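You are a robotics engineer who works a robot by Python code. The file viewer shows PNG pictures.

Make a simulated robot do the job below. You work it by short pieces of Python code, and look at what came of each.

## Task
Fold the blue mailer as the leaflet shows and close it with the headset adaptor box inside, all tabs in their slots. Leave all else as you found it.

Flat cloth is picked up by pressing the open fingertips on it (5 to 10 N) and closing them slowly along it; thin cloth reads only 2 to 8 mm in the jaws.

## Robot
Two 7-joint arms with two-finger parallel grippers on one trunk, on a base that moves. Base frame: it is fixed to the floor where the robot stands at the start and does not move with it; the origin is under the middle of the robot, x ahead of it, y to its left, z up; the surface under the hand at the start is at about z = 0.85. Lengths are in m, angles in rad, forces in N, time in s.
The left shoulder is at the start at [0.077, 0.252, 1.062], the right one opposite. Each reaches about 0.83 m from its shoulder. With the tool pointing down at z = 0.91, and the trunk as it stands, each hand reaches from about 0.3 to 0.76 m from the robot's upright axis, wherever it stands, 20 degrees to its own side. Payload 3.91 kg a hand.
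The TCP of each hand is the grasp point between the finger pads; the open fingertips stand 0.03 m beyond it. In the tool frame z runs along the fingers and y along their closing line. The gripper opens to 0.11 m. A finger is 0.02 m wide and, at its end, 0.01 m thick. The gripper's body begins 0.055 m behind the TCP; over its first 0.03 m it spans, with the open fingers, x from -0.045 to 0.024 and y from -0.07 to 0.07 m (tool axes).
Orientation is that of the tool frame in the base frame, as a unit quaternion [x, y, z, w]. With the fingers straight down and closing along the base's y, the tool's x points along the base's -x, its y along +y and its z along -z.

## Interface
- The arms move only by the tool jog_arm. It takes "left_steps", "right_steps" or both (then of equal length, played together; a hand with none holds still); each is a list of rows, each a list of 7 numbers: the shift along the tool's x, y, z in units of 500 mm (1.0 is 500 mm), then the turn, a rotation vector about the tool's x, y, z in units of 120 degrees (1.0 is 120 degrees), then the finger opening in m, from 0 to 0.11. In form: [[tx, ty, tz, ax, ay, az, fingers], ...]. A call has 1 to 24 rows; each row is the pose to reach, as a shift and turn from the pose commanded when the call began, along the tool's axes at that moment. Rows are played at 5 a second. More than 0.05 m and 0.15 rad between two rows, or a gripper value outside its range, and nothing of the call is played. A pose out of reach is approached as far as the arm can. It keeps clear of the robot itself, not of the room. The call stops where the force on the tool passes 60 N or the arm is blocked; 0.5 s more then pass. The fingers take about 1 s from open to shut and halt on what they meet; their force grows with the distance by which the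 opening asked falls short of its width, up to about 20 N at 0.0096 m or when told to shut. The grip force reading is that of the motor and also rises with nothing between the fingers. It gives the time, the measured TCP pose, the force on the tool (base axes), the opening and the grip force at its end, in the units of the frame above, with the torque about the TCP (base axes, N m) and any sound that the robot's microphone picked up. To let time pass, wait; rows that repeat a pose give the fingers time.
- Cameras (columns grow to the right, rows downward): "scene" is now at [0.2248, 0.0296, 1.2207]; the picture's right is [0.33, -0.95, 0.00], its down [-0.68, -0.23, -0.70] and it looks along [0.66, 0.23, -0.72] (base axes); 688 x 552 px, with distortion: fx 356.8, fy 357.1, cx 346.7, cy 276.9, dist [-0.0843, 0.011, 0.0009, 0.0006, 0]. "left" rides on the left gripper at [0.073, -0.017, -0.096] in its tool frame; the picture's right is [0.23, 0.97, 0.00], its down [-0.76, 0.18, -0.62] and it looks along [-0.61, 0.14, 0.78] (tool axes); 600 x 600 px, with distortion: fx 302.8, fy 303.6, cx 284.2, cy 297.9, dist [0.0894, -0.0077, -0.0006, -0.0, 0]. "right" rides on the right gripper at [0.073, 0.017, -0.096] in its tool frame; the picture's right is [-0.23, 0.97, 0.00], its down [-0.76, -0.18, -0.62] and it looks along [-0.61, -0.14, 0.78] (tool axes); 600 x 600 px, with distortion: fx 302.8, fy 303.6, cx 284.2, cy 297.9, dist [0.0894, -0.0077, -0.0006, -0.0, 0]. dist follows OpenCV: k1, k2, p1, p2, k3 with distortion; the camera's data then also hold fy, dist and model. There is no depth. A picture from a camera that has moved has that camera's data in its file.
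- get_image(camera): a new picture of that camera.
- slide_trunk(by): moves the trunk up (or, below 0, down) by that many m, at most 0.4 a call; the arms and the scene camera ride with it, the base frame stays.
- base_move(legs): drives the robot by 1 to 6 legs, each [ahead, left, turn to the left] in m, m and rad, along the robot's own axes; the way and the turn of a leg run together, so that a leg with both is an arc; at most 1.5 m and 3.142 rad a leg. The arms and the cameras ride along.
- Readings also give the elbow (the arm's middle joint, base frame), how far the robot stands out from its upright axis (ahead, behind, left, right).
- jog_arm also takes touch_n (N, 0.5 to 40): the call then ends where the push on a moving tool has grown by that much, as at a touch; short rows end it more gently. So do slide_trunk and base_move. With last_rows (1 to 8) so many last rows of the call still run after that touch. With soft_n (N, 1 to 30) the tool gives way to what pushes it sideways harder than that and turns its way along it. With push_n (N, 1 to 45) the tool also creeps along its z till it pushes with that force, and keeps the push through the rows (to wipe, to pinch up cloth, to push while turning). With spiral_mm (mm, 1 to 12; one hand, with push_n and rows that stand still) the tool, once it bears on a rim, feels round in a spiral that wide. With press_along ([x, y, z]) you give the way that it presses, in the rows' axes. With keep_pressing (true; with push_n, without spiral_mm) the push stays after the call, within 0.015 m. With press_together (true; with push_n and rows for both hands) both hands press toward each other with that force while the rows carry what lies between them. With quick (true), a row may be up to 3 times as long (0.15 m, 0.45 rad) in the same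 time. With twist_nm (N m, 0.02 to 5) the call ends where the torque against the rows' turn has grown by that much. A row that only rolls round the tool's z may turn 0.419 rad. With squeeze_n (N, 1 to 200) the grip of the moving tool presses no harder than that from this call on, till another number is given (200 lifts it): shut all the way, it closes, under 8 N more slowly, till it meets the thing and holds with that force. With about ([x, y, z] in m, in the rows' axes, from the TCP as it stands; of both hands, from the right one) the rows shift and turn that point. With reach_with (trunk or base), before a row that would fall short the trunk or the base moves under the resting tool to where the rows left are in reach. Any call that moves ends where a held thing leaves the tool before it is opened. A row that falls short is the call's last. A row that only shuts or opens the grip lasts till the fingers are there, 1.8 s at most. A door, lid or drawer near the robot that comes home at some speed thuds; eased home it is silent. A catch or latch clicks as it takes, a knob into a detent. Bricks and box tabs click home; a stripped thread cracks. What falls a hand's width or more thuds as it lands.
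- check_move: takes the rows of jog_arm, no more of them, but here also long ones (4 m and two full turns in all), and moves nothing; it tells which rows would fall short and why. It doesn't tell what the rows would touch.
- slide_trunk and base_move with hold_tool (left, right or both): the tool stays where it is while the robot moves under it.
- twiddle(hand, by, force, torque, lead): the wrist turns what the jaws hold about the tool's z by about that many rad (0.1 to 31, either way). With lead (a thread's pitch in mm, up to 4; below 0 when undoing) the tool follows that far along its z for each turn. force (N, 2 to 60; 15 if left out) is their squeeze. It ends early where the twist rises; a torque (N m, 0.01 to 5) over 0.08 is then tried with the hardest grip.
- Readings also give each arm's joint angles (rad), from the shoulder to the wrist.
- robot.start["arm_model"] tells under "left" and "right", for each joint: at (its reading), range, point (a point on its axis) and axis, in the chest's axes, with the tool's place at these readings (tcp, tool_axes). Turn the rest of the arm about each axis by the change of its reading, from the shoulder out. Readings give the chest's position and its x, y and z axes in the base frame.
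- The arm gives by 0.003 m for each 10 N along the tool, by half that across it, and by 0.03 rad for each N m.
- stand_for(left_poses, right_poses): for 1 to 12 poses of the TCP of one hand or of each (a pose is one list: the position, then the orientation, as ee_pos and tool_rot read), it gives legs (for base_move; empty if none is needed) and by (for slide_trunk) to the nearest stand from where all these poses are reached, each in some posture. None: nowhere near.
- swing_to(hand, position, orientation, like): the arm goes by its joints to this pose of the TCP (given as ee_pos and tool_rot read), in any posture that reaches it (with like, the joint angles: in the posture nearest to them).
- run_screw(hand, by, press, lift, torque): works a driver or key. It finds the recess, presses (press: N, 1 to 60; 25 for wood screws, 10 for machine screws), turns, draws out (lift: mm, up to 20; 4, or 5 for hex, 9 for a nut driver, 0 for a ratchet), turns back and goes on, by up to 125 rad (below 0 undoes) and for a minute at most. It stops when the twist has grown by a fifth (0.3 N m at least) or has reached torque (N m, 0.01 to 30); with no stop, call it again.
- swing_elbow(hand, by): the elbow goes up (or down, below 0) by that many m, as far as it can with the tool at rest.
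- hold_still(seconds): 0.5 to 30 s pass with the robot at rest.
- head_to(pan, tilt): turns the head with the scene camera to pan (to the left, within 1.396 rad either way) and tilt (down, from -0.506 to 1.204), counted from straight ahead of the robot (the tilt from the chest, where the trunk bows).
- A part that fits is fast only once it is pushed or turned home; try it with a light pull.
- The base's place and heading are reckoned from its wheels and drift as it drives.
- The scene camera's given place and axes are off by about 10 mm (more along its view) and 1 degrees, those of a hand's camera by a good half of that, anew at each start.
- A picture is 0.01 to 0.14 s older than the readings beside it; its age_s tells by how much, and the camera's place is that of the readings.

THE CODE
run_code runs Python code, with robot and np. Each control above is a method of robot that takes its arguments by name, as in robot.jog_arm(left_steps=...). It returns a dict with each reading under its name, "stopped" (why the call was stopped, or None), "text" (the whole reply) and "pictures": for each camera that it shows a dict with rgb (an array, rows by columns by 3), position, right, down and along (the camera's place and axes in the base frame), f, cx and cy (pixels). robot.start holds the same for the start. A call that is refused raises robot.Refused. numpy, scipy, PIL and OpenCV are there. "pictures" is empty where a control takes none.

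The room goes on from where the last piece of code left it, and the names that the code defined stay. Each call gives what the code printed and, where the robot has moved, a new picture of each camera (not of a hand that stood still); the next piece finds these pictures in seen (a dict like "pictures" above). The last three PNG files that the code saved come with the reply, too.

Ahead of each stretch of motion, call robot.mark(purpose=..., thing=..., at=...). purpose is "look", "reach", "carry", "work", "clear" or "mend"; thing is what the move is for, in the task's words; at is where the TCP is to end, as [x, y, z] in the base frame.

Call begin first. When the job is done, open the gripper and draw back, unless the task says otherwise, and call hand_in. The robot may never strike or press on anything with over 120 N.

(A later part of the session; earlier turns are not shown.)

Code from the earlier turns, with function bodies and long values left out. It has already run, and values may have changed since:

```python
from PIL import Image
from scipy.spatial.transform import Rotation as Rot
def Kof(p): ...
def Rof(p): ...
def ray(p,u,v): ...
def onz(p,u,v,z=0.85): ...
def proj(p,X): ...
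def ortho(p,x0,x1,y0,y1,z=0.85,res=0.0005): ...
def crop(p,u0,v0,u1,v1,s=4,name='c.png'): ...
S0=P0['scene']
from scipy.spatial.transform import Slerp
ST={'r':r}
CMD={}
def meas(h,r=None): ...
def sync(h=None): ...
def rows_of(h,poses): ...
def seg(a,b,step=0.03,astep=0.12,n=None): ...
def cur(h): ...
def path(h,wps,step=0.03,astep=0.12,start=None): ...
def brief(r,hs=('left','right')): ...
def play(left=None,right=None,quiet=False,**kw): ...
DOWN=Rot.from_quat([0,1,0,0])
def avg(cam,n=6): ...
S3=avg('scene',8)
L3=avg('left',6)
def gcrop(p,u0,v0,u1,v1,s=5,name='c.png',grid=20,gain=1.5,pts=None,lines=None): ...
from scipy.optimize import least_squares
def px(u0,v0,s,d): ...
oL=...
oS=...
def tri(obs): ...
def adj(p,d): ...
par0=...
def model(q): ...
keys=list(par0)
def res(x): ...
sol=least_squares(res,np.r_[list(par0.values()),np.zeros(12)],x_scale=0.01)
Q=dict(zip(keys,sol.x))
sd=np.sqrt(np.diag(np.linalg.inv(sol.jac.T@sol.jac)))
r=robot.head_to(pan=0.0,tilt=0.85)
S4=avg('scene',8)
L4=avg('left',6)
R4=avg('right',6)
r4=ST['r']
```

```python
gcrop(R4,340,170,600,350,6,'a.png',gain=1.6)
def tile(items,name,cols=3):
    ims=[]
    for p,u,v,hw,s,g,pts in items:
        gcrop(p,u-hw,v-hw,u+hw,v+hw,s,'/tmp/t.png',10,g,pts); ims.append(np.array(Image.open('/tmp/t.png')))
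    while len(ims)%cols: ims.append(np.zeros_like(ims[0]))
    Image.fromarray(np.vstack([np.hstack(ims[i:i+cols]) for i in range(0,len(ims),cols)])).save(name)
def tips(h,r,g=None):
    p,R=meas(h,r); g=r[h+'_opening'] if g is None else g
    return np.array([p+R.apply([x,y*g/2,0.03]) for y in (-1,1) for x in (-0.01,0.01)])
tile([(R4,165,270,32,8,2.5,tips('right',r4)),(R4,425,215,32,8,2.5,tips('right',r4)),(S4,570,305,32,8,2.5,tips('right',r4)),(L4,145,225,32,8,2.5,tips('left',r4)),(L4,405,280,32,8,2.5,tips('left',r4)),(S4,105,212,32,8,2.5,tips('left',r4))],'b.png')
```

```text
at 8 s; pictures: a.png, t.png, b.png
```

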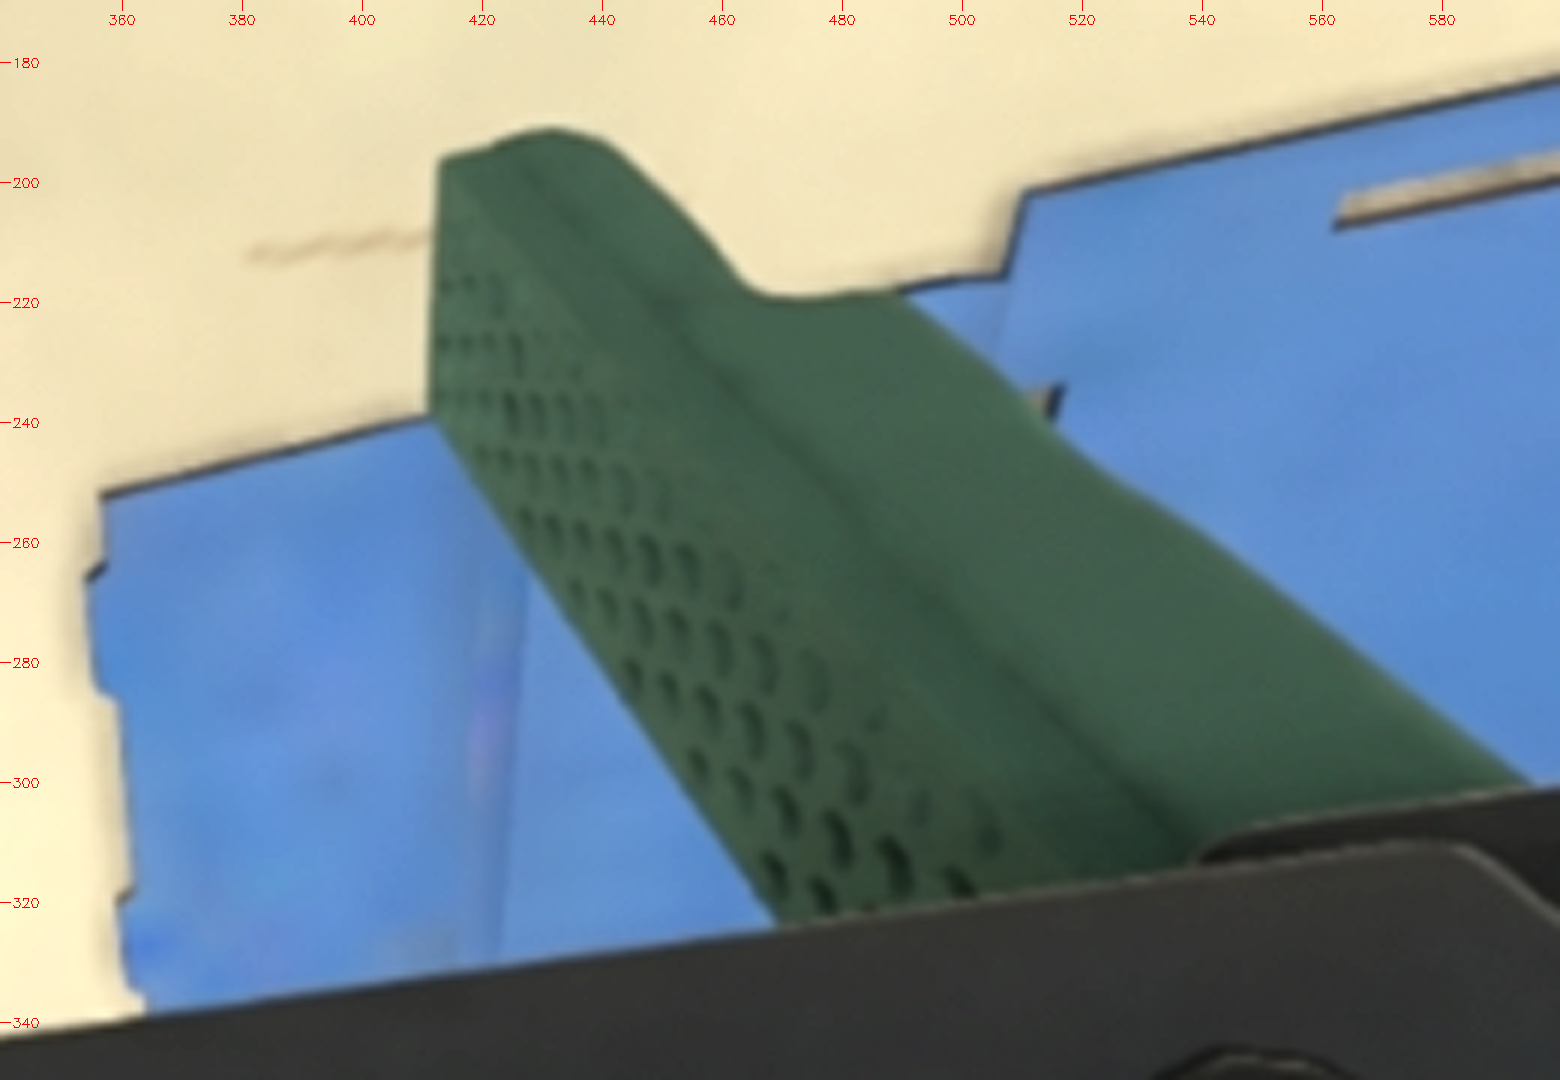

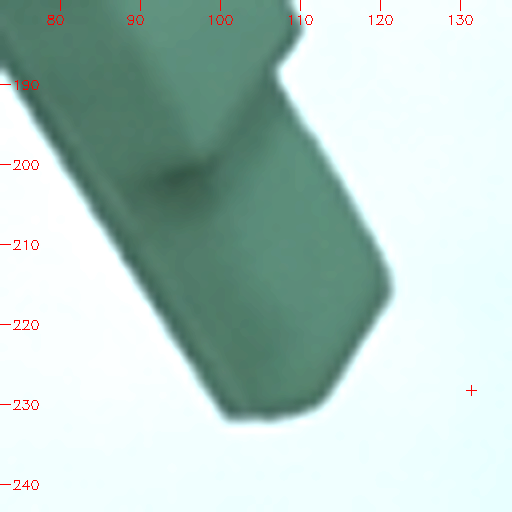

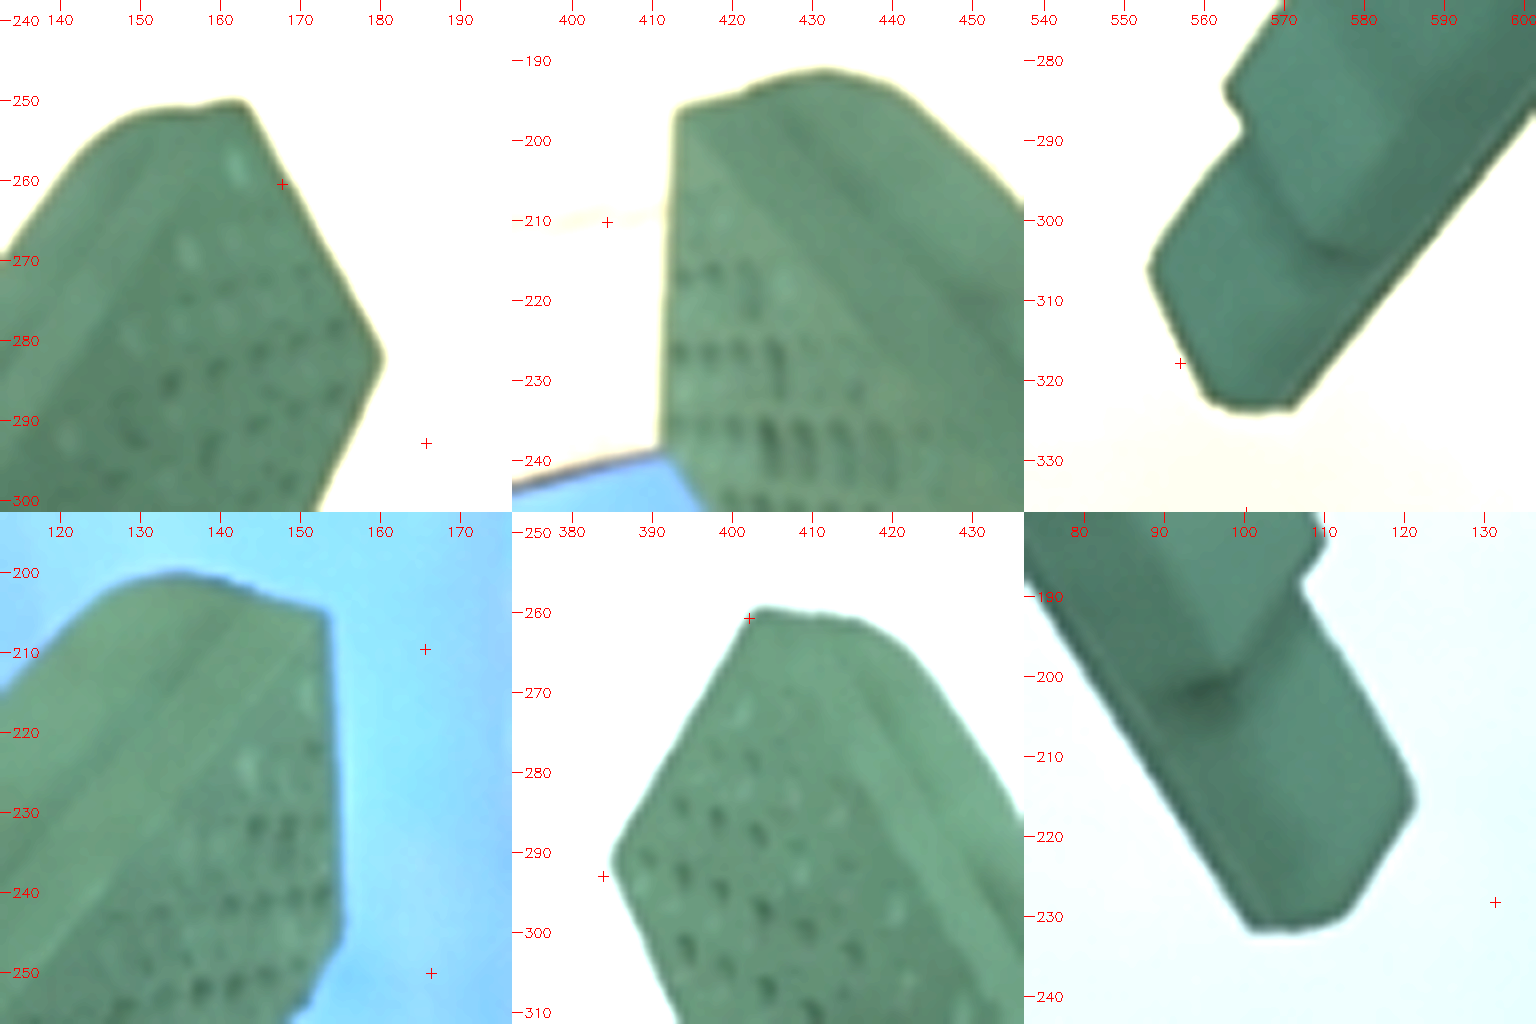

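```python
oS4={**px(160,150,8,dict(L_lF=(1097,80),L_lc=(1085,200),L_lr=(1018,570),L_eIF=(970,580),L_eC=(795,590),L_eOF=(650,637),L_eON=(622,748),L_fFI=(613,784),L_fFO=(285,801),L_t2f=(246,854),L_t2n=(217,938),L_t1f=(130,1150),L_t1n=(96,1250),L_fNO=(88,1320),L_fNI=(453,1337),L_wNO=(450,1359),L_wNI=(806,1354),L_bN=(799,1413),L_s2f=(947,830),L_s2n=(928,946),L_s1f=(897,1126),L_s1n=(876,1267),L_fso=(1038,1350),L_fsi=(1258,1350),L_bc=(938,762))),
 **px(335,150,8,dict(R_lF=(415,76),R_lc=(432,198),R_lr=(496,564),R_eIF=(545,573),R_eC=(718,577),R_eOF=(862,623),R_eON=(890,733),R_fFI=(903,769),R_fFO=(1227,780),R_t2f=(1265,831),R_t2n=(1297,916),R_t1f=(1382,1127),R_t1n=(1419,1226),R_fNO=(1425,1294),R_fNI=(1063,1321),R_wNO=(1068,1341),R_wNI=(708,1344),R_bN=(718,1403),R_s2f=(567,822),R_s2n=(586,936),R_s1f=(618,1117),R_s1n=(641,1256),R_fso=(478,1345),R_fsi=(256,1347),R_bc=(575,754)))}
oL4=px(0,85,6,dict(L_fsi=(113,184),L_fso=(394,265),L_bN=(662,255),L_wNI=(669,342),L_wNO=(1065,440),L_fNI=(1065,470),L_fNO=(1442,590),L_t1n=(1450,675),L_t1f=(1428,792),L_t2n=(1397,1015),L_t2f=(1385,1102),L_fFO=(1361,1157),L_fFI=(1058,1110),L_eON=(1057,1148),L_eOF=(1057,1257),L_eC=(932,1289),L_eIF=(760,1269),L_s1n=(627,446),L_s1f=(652,625),L_spN=(1104,484),L_spF=(1090,1114)))
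oR4=px(340,170,6,dict(R_fNO=(101,500),R_t1n=(85,582),R_t1f=(97,690),R_t2n=(116,905),R_t2f=(128,988),R_bN=(1028,197),R_wNI=(1007,281),R_fso=(1338,213)))
oL.update(px(0,130,6,dict(R_bc=(1038,922)))); oL.update(px(230,160,6,dict(L_bc=(540,856))))
par1=dict(Q); par1.update(sp=0.006,Ff2=0.008,Df2=0.122,tz=0.026,tw=0.01,ox=0,oy=0,oyaw=0,eN=0.003)
def model2(q):
    M=model(q); q2=dict(q); q2.update(Df=q['Df2'],Ff=q['Ff2']); M2=model(q2)
    q3=dict(q); q3.update(Hf=q['sp']); M3=model(q3)
    Rz=Rot.from_euler('z',q['yaw']); o=np.array([q['x'],q['y'],q['z']])
    for S,s in (('L',1),('R',-1)):
        M[S+'_fNO']=M2[S+'_fNO']; M[S+'_fFO']=M2[S+'_fFO']; M[S+'_spN']=M3[S+'_fNO']; M[S+'_spF']=M3[S+'_fFO']; M[S+'_bc']=o+Rz.apply([0,s*q['Wb'],0])
    return M
keys=list(par1)
def tipp(h,r,q):
    p,R=meas(h,r); g=r[h+'_opening']
    return np.array([p+R.apply([x*q['tw'],y*g/2,q['tz']]) for y in (-1,1) for x in (1,-1)])
def res(x):
    q=dict(zip(keys,x[:len(keys)])); dS=x[-18:-12]; dL=x[-12:-6]; dR=x[-6:]
    M=model2(q); out=[]; Ro=Rot.from_euler('z',q['oyaw']); c=np.array([0,0.1,0])
    Mo={k:Ro.apply(v-c)+c+[q['ox'],q['oy'],0] for k,v in M.items()}
    for p,o,m in ((adj(S3,dS),oS,Mo),(adj(L3,dL),oL,Mo),(adj(S4,dS),oS4,M),(adj(L4,dL),oL4,M),(adj(R4,dR),oR4,M)):
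        out+=list(((proj(p,[m[k] for k in o])-np.array(list(o.values())))/0.4).ravel())
    tl=tipp('left',r4,q); tr=tipp('right',r4,q)
    out+=list(((proj(adj(R4,dR),tr)-[[163,250],[180.7,282],[413,196],[411,239.5]])/0.6).ravel())
    out+=list(((proj(adj(L4,dL),tl)-[[153.7,205],[155.7,245],[403,259.5],[385,291]])/0.6).ravel())
    out+=list(((proj(adj(S4,dS),[tr[2],tl[0]])-[[571.5,323.7],[100.7,231.8]])/0.6).ravel())
    sg=np.array([.0035,.0035,.006,.006,.006,.006])
    out+=list(dS/np.array([.006,.006,.01,.01,.01,.01]))+list(dL/sg)+list(dR/sg)+[(q['z']-0.852)/0.005,q['aB']/0.02,q['aL']/0.03,q['aF']/0.1,(q['Lf']-q['Hb'])/0.003,q['ox']/0.005,q['oy']/0.005,q['oyaw']/0.01,(q['tz']-0.03)/0.004]
    return np.array(out)
sol=least_squares(res,np.r_[list(par1.values()),np.zeros(18)],x_scale=0.01,loss='soft_l1')
Q=dict(zip(keys,sol.x)); sd=np.sqrt(np.diag(np.linalg.inv(sol.jac.T@sol.jac)))
print('rms',np.sqrt(np.mean(sol.fun**2))*0.4)
for k,s_ in zip(keys,sd): print(k,round(Q[k],4),'+-',round(s_,4),end=' | ')
DC=dict(scene=sol.x[-18:-12],left=sol.x[-12:-6],right=sol.x[-6:]); print(DC); print(sol.fun[-47:-27]*0.6)
for k,v in model2(Q).items():
    if k[2:] in('fNO','wNO','eOF','lF','lc','bN'): print(k,v)
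```

```text
rms 0.3629689943889249
x 0.6044 +- 0.0009 | y 0.2354 +- 0.0004 | z 0.8552 +- 0.0029 | yaw 0.0634 +- 0.0014 | W 0.0943 +- 0.0002 | D 0.1344 +- 0.0006 | Dw 0.1241 +- 0.0006 | H 0.0531 +- 0.0002 | Df 0.1205 +- 0.0006 | Ff 0.0028 +- 0.0006 | Hf 0.0567 +- 0.0002 | T 0.003 +- 0.0002 | sb 0.0867 +- 0.0002 | s1n 0.1078 +- 0.0005 | s1f 0.0812 +- 0.0005 | s2n 0.0431 +- 0.0005 | s2f 0.0166 +- 0.0005 | fa 0.1238 +- 0.0005 | fso 0.0607 +- 0.0002 | fsi 0.0289 +- 0.0002 | t1n 0.1043 +- 0.0006 | t1f 0.0845 +- 0.0006 | t2n 0.0391 +- 0.0006 | t2f 0.0192 +- 0.0006 | Hb 0.0524 +- 0.0008 | Wb 0.0903 +- 0.0003 | E 0.0571 +- 0.0003 | eN 0.0066 +- 0.0007 | eF 0.0494 +- 0.0007 | eO 0.0354 +- 0.0007 | eC 0.0326 +- 0.0003 | Wl 0.0817 +- 0.0003 | Ll 0.1281 +- 0.0028 | Lf 0.047 +- 0.003 | aLw -0.0081 +- 0.0079 | aRw -0.0217 +- 0.0077 | aLf 0.0121 +- 0.0138 | aRf 0.0268 +- 0.0142 | aB -0.0036 +- 0.01 | aL -0.0172 +- 0.0162 | aF 0.0572 +- 0.0516 | aLe -0.0157 +- 0.0103 | aRe -0.0276 +- 0.0112 | sp 0.0056 +- 0.0003 | Ff2 0.0061 +- 0.0007 | Df2 0.1172 +- 0.0006 | tz 0.0252 +- 0.003 | tw 0.0093 +- 0.0002 | ox 0.0003 +- 0.0003 | oy -0.0013 +- 0.0006 | oyaw -0.0021 +- 0.001 | {'scene': array([0.0024, 0.0085, 0.0177, 0.0029, 0.0098, 0.0144]), 'left': array([ 0.0011,  0.001 ,  0.0027, -0.0191,  0.0051,  0.0031]), 'right': array([-0.001 ,  0.0069,  0.0034, -0.0029,  0.0052, -0.003 ])}
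[-0.163  -0.1195  0.1927  0.5424 -0.1055  0.2999 -0.2574 -1.9312  0.0809  0.0798  0.0769  0.2943 -0.0405 -1.12   -0.1979 -1.2984  2.4166 -0.1386
 -4.0461 -1.2208]
L_bN [0.4643 0.321  0.8552]
L_wNO [0.4712 0.3746 0.8548]
L_fNO [0.4745 0.4317 0.855 ]
L_eOF [0.6303 0.3847 0.8542]
L_lc [0.7793 0.3283 0.8523]
L_lF [0.8262 0.3313 0.854 ]
R_bN [0.4762 0.1327 0.8552]
R_wNO [0.4899 0.0804 0.854 ]
R_fNO [0.5003 0.0242 0.8543]
R_eOF [0.649  0.0906 0.8535]
R_lc [0.7897 0.1653 0.8523]
R_lF [0.8366 0.1683 0.854 ]
at 8 s; pictures: none, as the robot has not moved
```

```python
TZ=0.026; ZT=0.852   # fingertip beyond TCP, table height (to be felt)
MF=dict(o=np.array([0.6044,0.2354,ZT]),yaw=0.0634)
def W(a,b,c): return MF['o']+Rot.from_euler('z',MF['yaw']).apply([a,b,c])
def Mv(v): return Rot.from_euler('z',-MF['yaw']).apply(np.array(v,float))
def Mp(X): return Mv(np.array(X)-MF['o'])
def ori(spin=0,fwd=0,left=0,yaw=0):
    # spin about vertical from default; then fingers tilted to point forward / to the left (deg); then yaw
    return Rot.from_euler('z',MF['yaw']+np.radians(yaw))*Rot.from_euler('x',left,degrees=True)*Rot.from_euler('y',-fwd,degrees=True)*Rot.from_euler('z',spin,degrees=True)*DOWN
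def pose(abc,R,g,pt=(0,0,0)):
    # put the tool point pt (relative to the middle of the fingertips) at mailer coordinates abc
    return (W(*abc)-R.apply(np.array(pt,float)+[0,0,TZ]),R,g)
def tipM(h,pt=(0,0,0),r=None):
    p,R=meas(h,r); return Mp(p+R.apply(np.array(pt,float)+[0,0,TZ]))
def chk(left=None,right=None):
    a={}
    if left: a['left_steps']=rows_of('left',left)
    if right: a['right_steps']=rows_of('right',right)
    try:
        r=robot.check_move(**a); print(r['text'])
    except robot.Refused as e: print('refused',e)
print(ori(0,25).apply([0,0,1]),ori(90,0,25).apply([0,0,1]),ori(90).apply([1,0,0]))
Lh=[pose((-0.10,0,0.02),ori(0,25),0.10),pose((-0.10,0,0.002),ori(0,25),0.10)]
Rh=[pose((0.10,-0.10,0.02),ori(90),0),pose((0.10,-0.10,0.0),ori(90),0)]+[pose((0.1*np.cos(t),-0.0817,0.1*np.sin(t)),ori(90,0,l),0,(-0.0093,0,0)) for t,l in zip(np.radians([30,45,60,90,115]),[0,12,28,28,28])]
chk(left=Lh); chk(right=Rh); chk(left=Lh+[Lh[-1]]*5,right=Rh)
```

```text
[ 0.4218  0.0268 -0.9063] [-0.0268  0.4218 -0.9063] [ 0.0634 -0.998   0.    ]
every row is in reach
right hand would fall short: row 1, 2, 3, 4, 5, 6, 7 (row 1: joint 7 at its end (1 is at the shoulder); short by 0.15 m and 0.698 rad; another posture of the arm reaches the last pose; with reach_with the robot looks for a place from which the rows are in reach)
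right hand would fall short: row 1, 2, 3, 4, 5, 6, 7 (row 1: joint 7 at its end (1 is at the shoulder); short by 0.15 m and 0.698 rad; another posture of the arm reaches the last pose; with reach_with the robot looks for a place from which the rows are in reach)
at 8 s; pictures: scene
```

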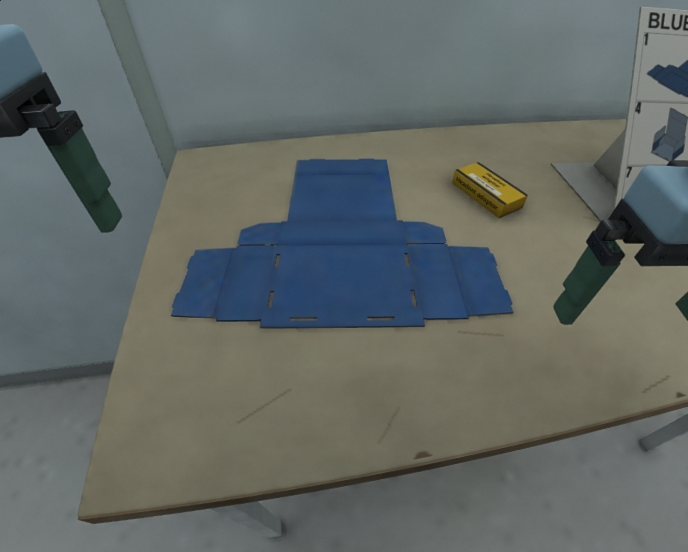

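```python
AM=robot.start['arm_model']
def fk(h,q,r=None,full=False):
    r=r or ST['r']; m=AM[h]; R=np.eye(3); t=np.zeros(3); pts=[]; ax=[]
    for i in range(7):
        a=np.array(m['axis'][i]); a=a/np.linalg.norm(a); p=np.array(m['point'][i]); pts.append(R@p+t); ax.append(R@a)
        Ri=Rot.from_rotvec(a*(q[i]-m['at'][i])).as_matrix(); t=t+R@(p-Ri@p); R=R@Ri
    C=np.array(r['chest axes']).T; c=np.array(r['chest position'])
    P=C@(R@np.array(m['tcp'])+t)+c; T=C@R@np.array(m['tool_axes']).T
    if full: return P,Rot.from_matrix(T),np.array(pts)@C.T+c,np.array(ax)@C.T
    return P,Rot.from_matrix(T)
for h in ('left','right'):
    P,T,pts,ax=fk(h,ST['r'][h+'_joint angles'],full=True); print(P-meas(h)[0],(T*meas(h)[1].inv()).as_rotvec(),pts[3],ST['r'][h+'_elbow'],pts[5]-P)
def ik(h,p,R,q0,w=0.02):
    lo,hi=np.array(AM[h]['range']).T; q0=np.clip(q0,lo+1e-3,hi-1e-3)
    def f(q):
        P,T=fk(h,q); return np.r_[(P-p)*10,(T*R.inv()).as_rotvec()*2,w*(q-q0)]
    s=least_squares(f,q0,bounds=(lo,hi)); return s.x,np.linalg.norm(s.fun[:3])/10,np.linalg.norm(s.fun[3:6])/2
def iks(h,poses):
    q=np.array(ST['r'][h+'_joint angles'])
    for p,R,g in poses:
        q,e,a=ik(h,p,R,q); print(np.round(q,2),round(e,4),round(a,3),'elbow',np.round(fk(h,q,full=True)[2][3],2))
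iks('right',[pose((0.10,-0.10,0.05),ori(0),0)]+Rh)
Lm=[pose((0.10,0.10,0.05),ori(0),0),pose((0.10,0.10,0.0),ori(-90),0)]+[pose((0.1*np.cos(t),0.0817,0.1*np.sin(t)),ori(-90,0,-l),0,(-0.0093,0,0)) for t,l in zip(np.radians([30,45,60,90,115]),[0,12,28,28,28])]
print(); iks('left',Lm)
chk(right=[pose((0.10,-0.10,0.05),ori(0),0)]+Rh)
chk(left=Lm[1:],right=[Lh[0]]+[Lh[1]]*5)
```

```text
[ 0.0003 -0.0007 -0.0007] [0.0019 0.0006 0.0014] [0.294  0.6976 1.1039] [0.2909, 0.7009, 1.1047] [ 0.0001 -0.      0.19  ]
[0.0005 0.0001 0.0015] [-0.0006  0.0008  0.0018] [ 0.3235 -0.305   1.0921] [0.3244, -0.3036, 1.0907] [-0.0002  0.0001  0.1899]
[ 2.22 -0.   -1.54  0.5  -1.56  1.66 -2.64] 0.0002 0.001 elbow [0.44 0.   1.09]
[ 2.72  0.1  -2.57  1.59 -1.57  0.55 -3.  ] 0.0513 0.61 elbow [ 0.4  -0.05  1.23]
[ 2.68  0.09 -2.57  1.57 -1.59  0.55 -3.  ] 0.0499 0.593 elbow [ 0.41 -0.05  1.21]
[ 2.71  0.18 -2.38  1.61 -1.57  0.77 -3.  ] 0.053 0.611 elbow [ 0.4  -0.07  1.22]
[ 2.76  0.29 -2.39  1.71 -1.57  0.59 -3.  ] 0.049 0.586 elbow [ 0.39 -0.11  1.23]
[ 2.86  0.34 -2.57  1.82 -1.58  0.16 -3.  ] 0.044 0.544 elbow [ 0.37 -0.13  1.26]
[ 2.8   0.53 -2.29  1.95 -1.57  0.5  -3.  ] 0.0414 0.488 elbow [ 0.37 -0.18  1.23]
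[ 2.71  0.62 -2.14  2.04 -1.57  0.67 -3.  ] 0.0372 0.419 elbow [ 0.37 -0.21  1.2 ]

[ 2.2  -0.03 -1.47  0.45  1.51 -1.68  0.47] 0.0002 0.001 elbow [0.41 0.44 1.09]
[ 2.13 -0.   -1.5   0.5   1.5  -1.6  -1.07] 0.0001 0.0 elbow [0.41 0.44 1.06]
[ 2.2   0.04 -1.48  0.63  1.53 -1.68 -0.98] 0.0 0.0 elbow [0.41 0.46 1.09]
[ 2.17  0.22 -1.37  0.9   1.63 -1.63 -0.89] 0.0 0.0 elbow [0.4  0.52 1.08]
[ 2.07  0.4  -1.23  1.12  1.75 -1.51 -0.85] 0.0 0.0 elbow [0.38 0.58 1.05]
[ 2.06  0.52 -1.21  1.41  1.77 -1.5  -0.68] 0.0 0.0 elbow [0.36 0.61 1.05]
[ 2.03  0.61 -1.21  1.63  1.76 -1.46 -0.56] 0.0 0.0 elbow [0.35 0.64 1.04]
right hand would fall short: row 2, 3, 4, 5, 6, 7, 8 (row 2: joint 7 at its end (1 is at the shoulder); short by 0.022 m and 1.169 rad; another posture of the arm reaches the last pose; with reach_with the robot looks for a place from which the rows are in reach)
every row is in reach
at 8 s; pictures: scene
```

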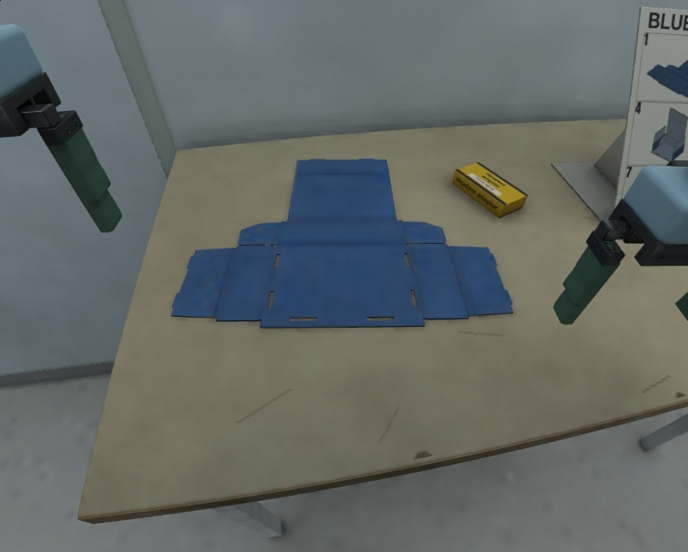

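```python
TW=0.0093
def smooth(h,wps,n=None,step=0.035,astep=0.12):
    # eased, corner-rounded path through waypoints
    a=cur(h); dense=[a]+path(h,wps,0.002,0.008)
    P=np.array([d[0] for d in dense]); 
    ds=[0]+[max(np.linalg.norm(dense[i+1][0]-dense[i][0])/step,(dense[i][1].inv()*dense[i+1][1]).magnitude()/astep,1e-4) for i in range(len(dense)-1)]
    s=np.cumsum(ds)
    if n is None: n=int(np.ceil(s[-1]*1.12))+1
    t=np.arange(1,n+1)/n; e=t-0.3*np.sin(2*np.pi*t)/(2*np.pi)*0.6
    sl=Slerp(s,Rot.concatenate([d[1] for d in dense])); G=[d[2] for d in dense]
    out=[(np.array([np.interp(x,s,P[:,k]) for k in range(3)]),sl(min(x,s[-1])),float(np.interp(x,s,G))) for x in e*s[-1]]
    out[-1]=wps[-1]; return out
def both(Lw,Rw,**k):
    n=max(len(smooth('left',Lw,**k)),len(smooth('right',Rw,**k))); return dict(left=smooth('left',Lw,n,**k),right=smooth('right',Rw,n,**k))
Lw=[pose((0.085,0.105,0.06),ori(-90),0),pose((0.09,0.103,0.022),ori(-90),0)]
Rw=[pose((-0.10,-0.01,0.055),ori(0,25),0.10,(TW,0,0)),pose((-0.10,0,0.022),ori(0,25),0.10,(TW,0,0))]
robot.mark(purpose="reach",thing="blue mailer",at=list(Lw[-1][0]))
r=play(**both(Lw,Rw))
S5=avg('scene',4); L5=avg('left',4); R5=avg('right',4); r5=r
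```

```text
left p [0.687  0.3447 0.8994] err mm [-0.7  0.8 -0.6] aerr [ 0.001  0.004 -0.001] F [0.5, -0.4, 0.3] T [-0.03, 0.01, 0.0] open 0.0 gf 16.1
right p [0.5004 0.2311 0.9021] err mm [-1.6  2.2  0.6] aerr [-0.004  0.005  0.001] F [0.7, 0.2, -0.6] T [0.01, 0.0, -0.03] open 0.1005 gf 0.0
  t 12.2 stopped None ["left joints allow a turn about the tool's z of: [1.92, -4.014]", "right joints allow a turn about the tool's z of: [4.712, -1.571]"]
at 12 s; pictures: scene, right, left
```

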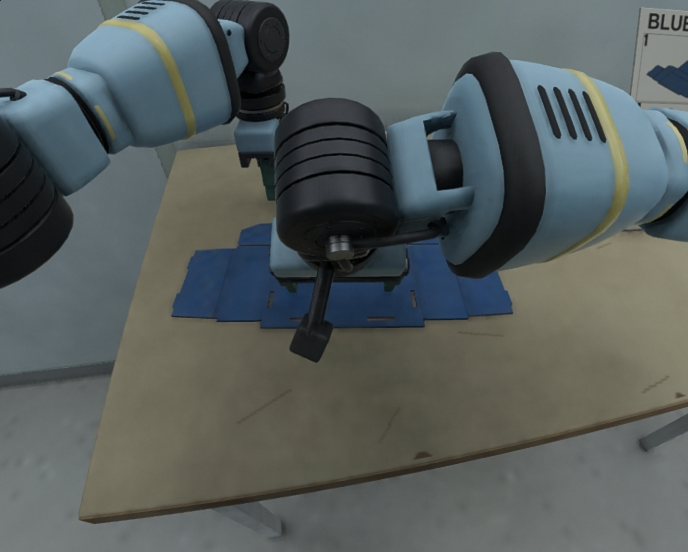

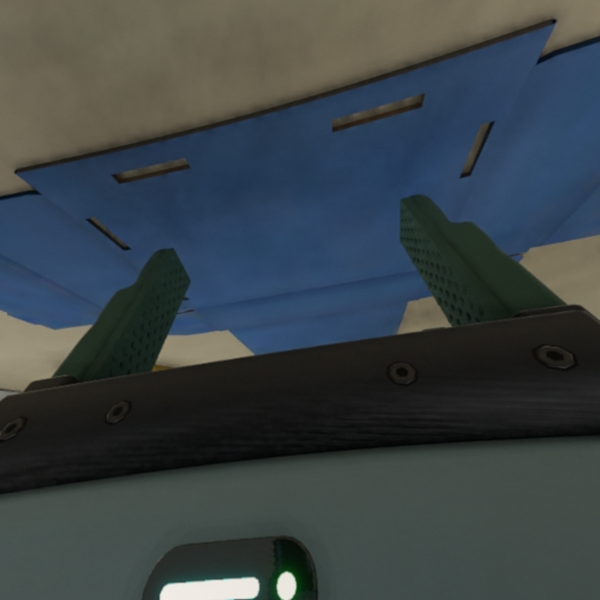

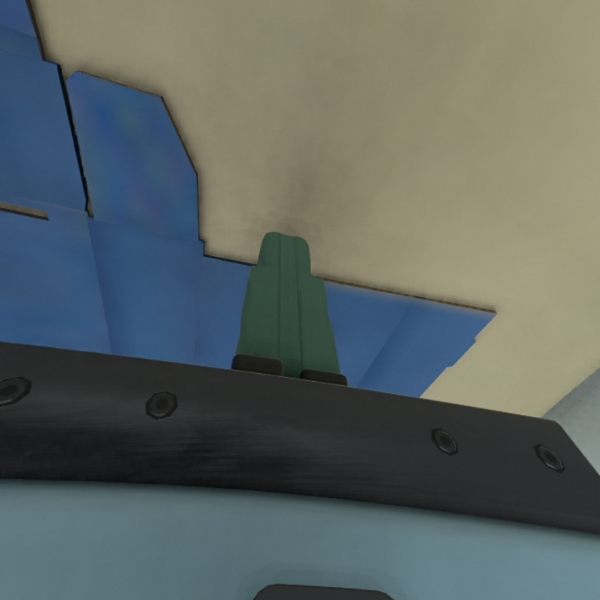

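```python
C=lambda p,c: adj(p,DC[c])
M=model2(Q); pts=np.array(list(M.values()))
gcrop(C(L5,'left'),0,0,300,300,5,'a.png',pts=pts)
gcrop(C(L5,'left'),280,220,540,420,5,'b.png',pts=pts)
gcrop(C(R5,'right'),0,0,600,360,3,'c.png',pts=pts,gain=2)
```

```text
at 12 s; pictures: a.png, b.png, c.png
```

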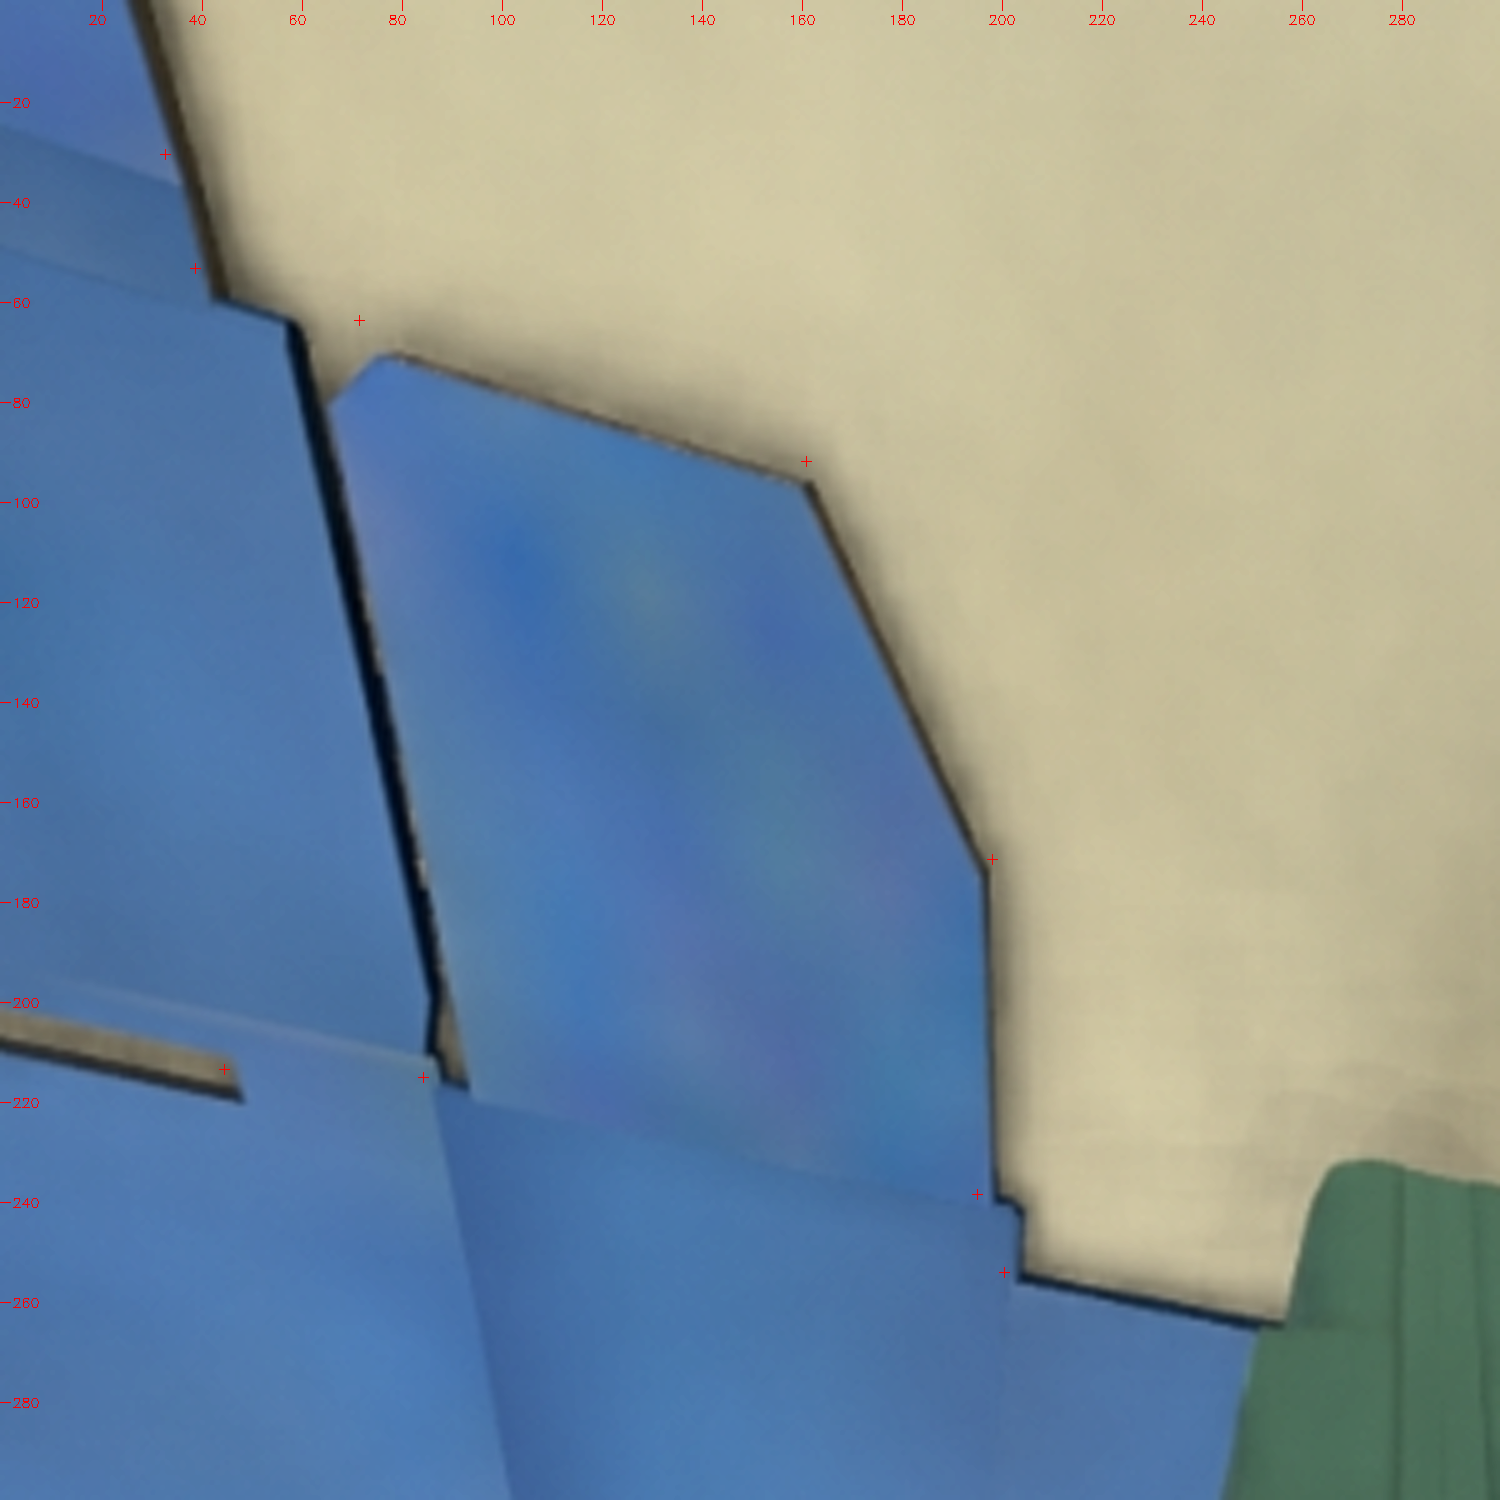

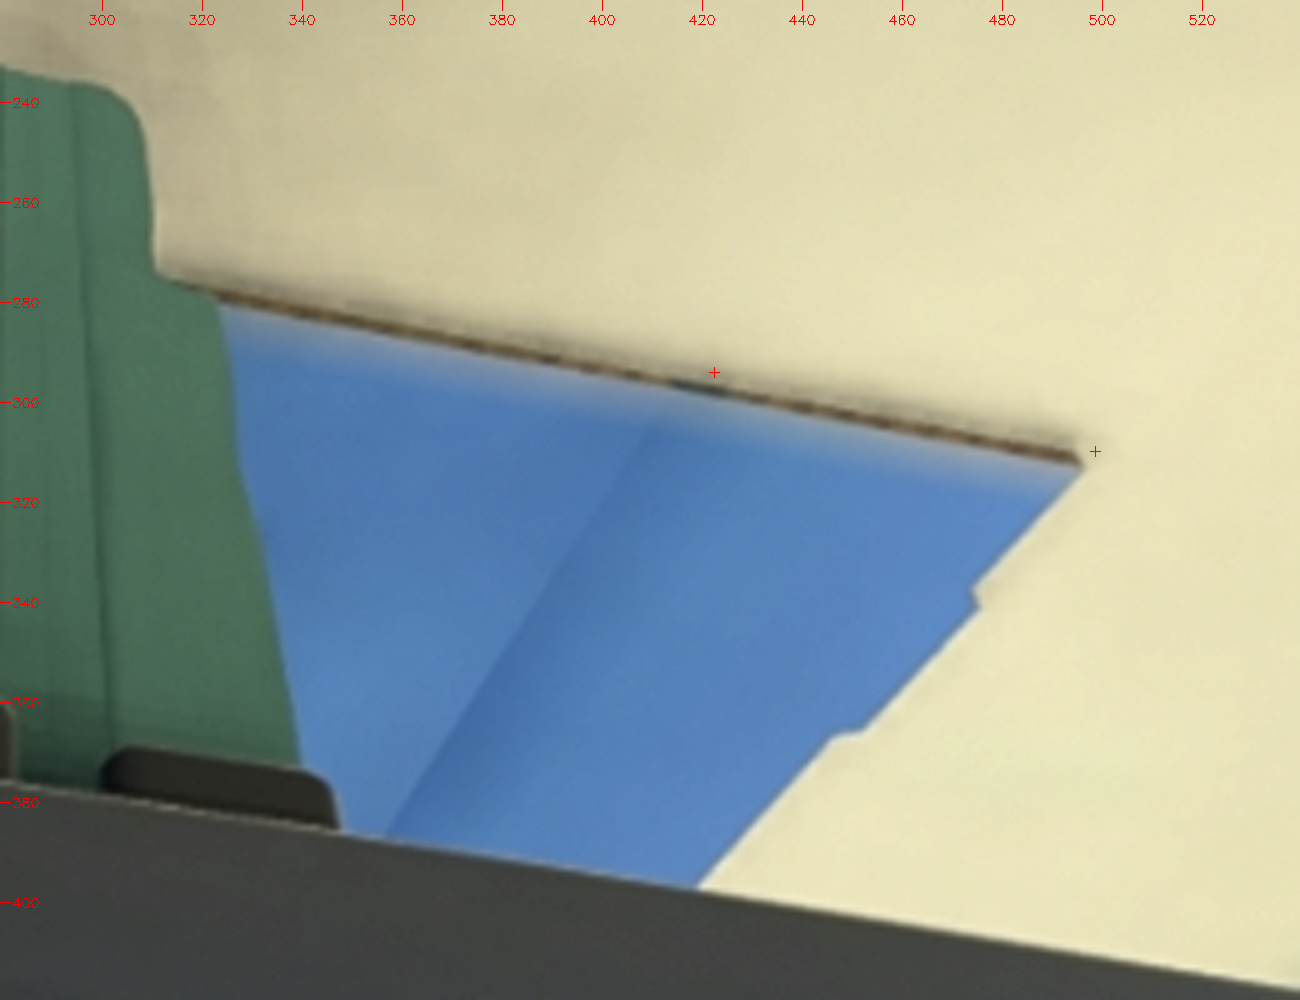

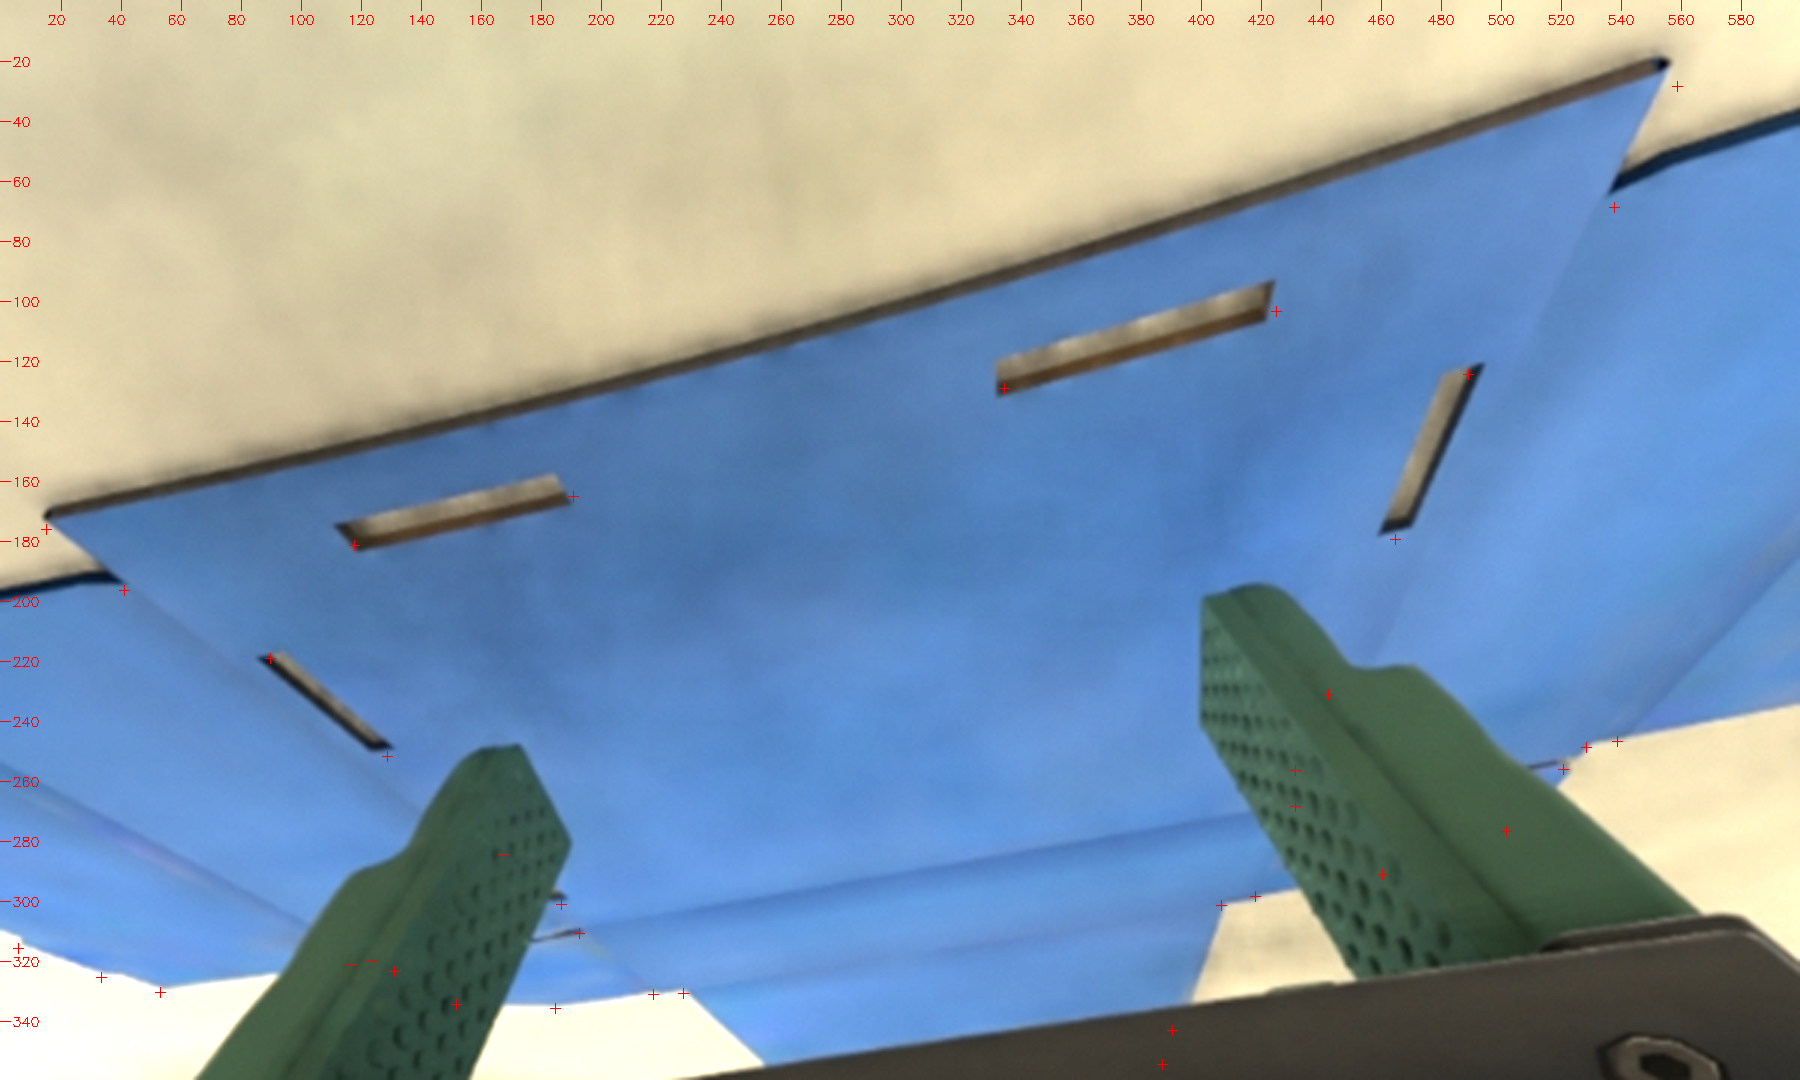

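```python
def along(h,v): return [float(x) for x in CMD[h][1].inv().apply(Rot.from_euler('z',MF['yaw']).apply(np.array(v,float)))]
def shiftM(h,d,g=None):
    p,R,g0=cur(h); return (p+Rot.from_euler('z',MF['yaw']).apply(np.array(d,float)),R,g0 if g is None else g)
tgt=pose((-0.10,-0.002,-0.004),ori(0,25),0.10,(TW,0,0))
robot.mark(purpose="work",thing="blue mailer (hold its base down)",at=list(tgt[0]))
r=play(right=path('right',[tgt],0.003),touch_n=3)
print('tip',tipM('right',(TW,0,0)))
if r['stopped']:
    r=play(right=[cur('right')]*4,push_n=18,press_along=along('right',(0,0,-1)),keep_pressing=True); sync('right')
    print('tip',tipM('right',(TW,0,0)))
```

```text
right p [0.5027 0.2299 0.8844] err mm [0.5 3.  8.9] aerr [-0.002  0.005  0.002] F [0.2, 0.4, 0.3] T [0.02, -0.01, 0.01] open 0.1006 gf 0.0
  t 14.3 stopped stopped in row 8 (right hand): the force on the tool changed by as much as was asked; the commanded pose now lies on the row's line, as far along as the tool got ["right joints allow a turn about the tool's z of: [4.712, -1.571]", "stopped in row 8 (right hand): the force on the tool changed by as much as was asked; the commanded pose now lies on the row's line, as far along as the tool got"]
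tip [-0.0994  0.0009  0.0049]
right p [0.5011 0.23   0.8844] err mm [-1.6  0.1  0. ] aerr [ 0.002 -0.012  0.   ] F [0.5, -1.8, 17.9] T [-0.06, -0.05, 0.02] open 0.1007 gf 0.2
  t 15.2 stopped None ["right joints allow a turn about the tool's z of: [4.712, -1.571]"]
tip [-0.1007  0.0011  0.0049]
at 15 s; pictures: scene, right
```

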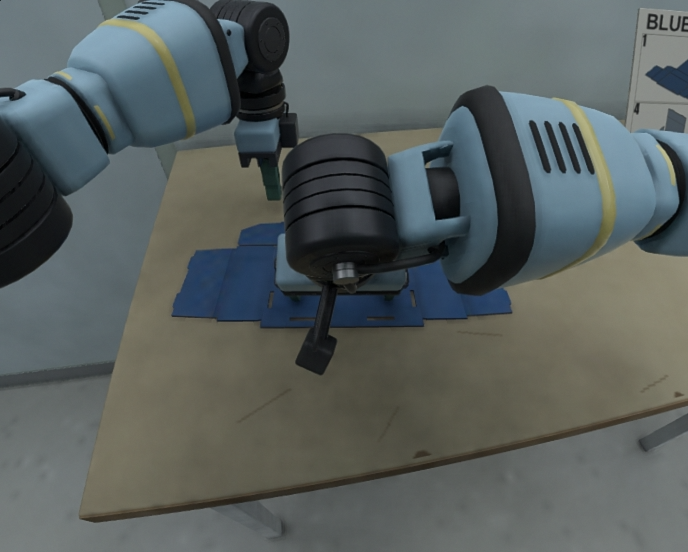

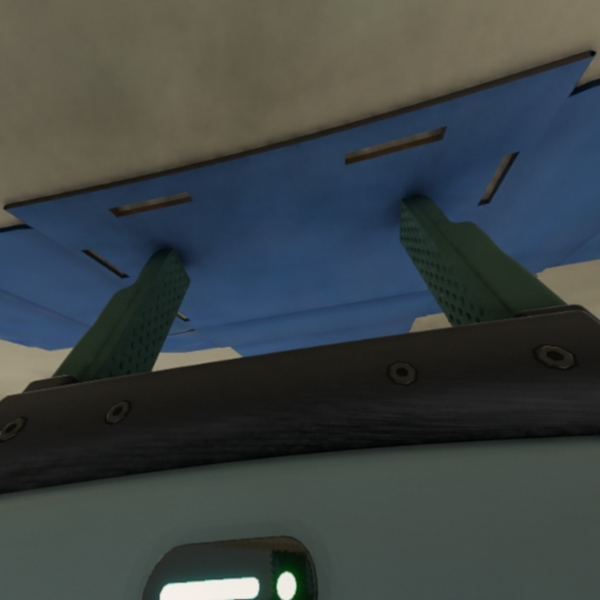

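```python
tgt=pose((0.09,0.097,-0.003),ori(-90),0)
robot.mark(purpose="reach",thing="blue mailer (lid edge)",at=list(tgt[0]))
r=play(left=path('left',[tgt],0.0025),touch_n=2)
print('tip',tipM('left')); brief(r,['right'])
```

```text
left p [0.6856 0.3393 0.88  ] err mm [-2.5  1.4  5. ] aerr [0.001 0.001 0.002] F [-0.9, 0.8, 1.5] T [-0.02, -0.02, 0.0] open 0.0 gf 16.3
  t 17.9 stopped stopped in row 11 (left hand): the force on the tool changed by as much as was asked; the commanded pose now lies on the row's line, as far along as the tool got ["left joints allow a turn about the tool's z of: [1.92, -4.014]", "stopped in row 11 (left hand): the force on the tool changed by as much as was asked; the commanded pose now lies on the row's line, as far along as the tool got"]
tip [0.0876 0.0986 0.002 ]
right p [0.5011 0.23   0.8844] err mm [0. 0. 0.] aerr [0. 0. 0.] F [-0.1, -2.2, 16.9] T [-0.04, -0.04, 0.05] open 0.1007 gf 0.5
  t 17.9 stopped stopped in row 11 (left hand): the force on the tool changed by as much as was asked; the commanded pose now lies on the row's line, as far along as the tool got ["left joints allow a turn about the tool's z of: [1.92, -4.014]", "stopped in row 11 (left hand): the force on the tool changed by as much as was asked; the commanded pose now lies on the row's line, as far along as the tool got"]
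at 18 s; pictures: scene, left
```

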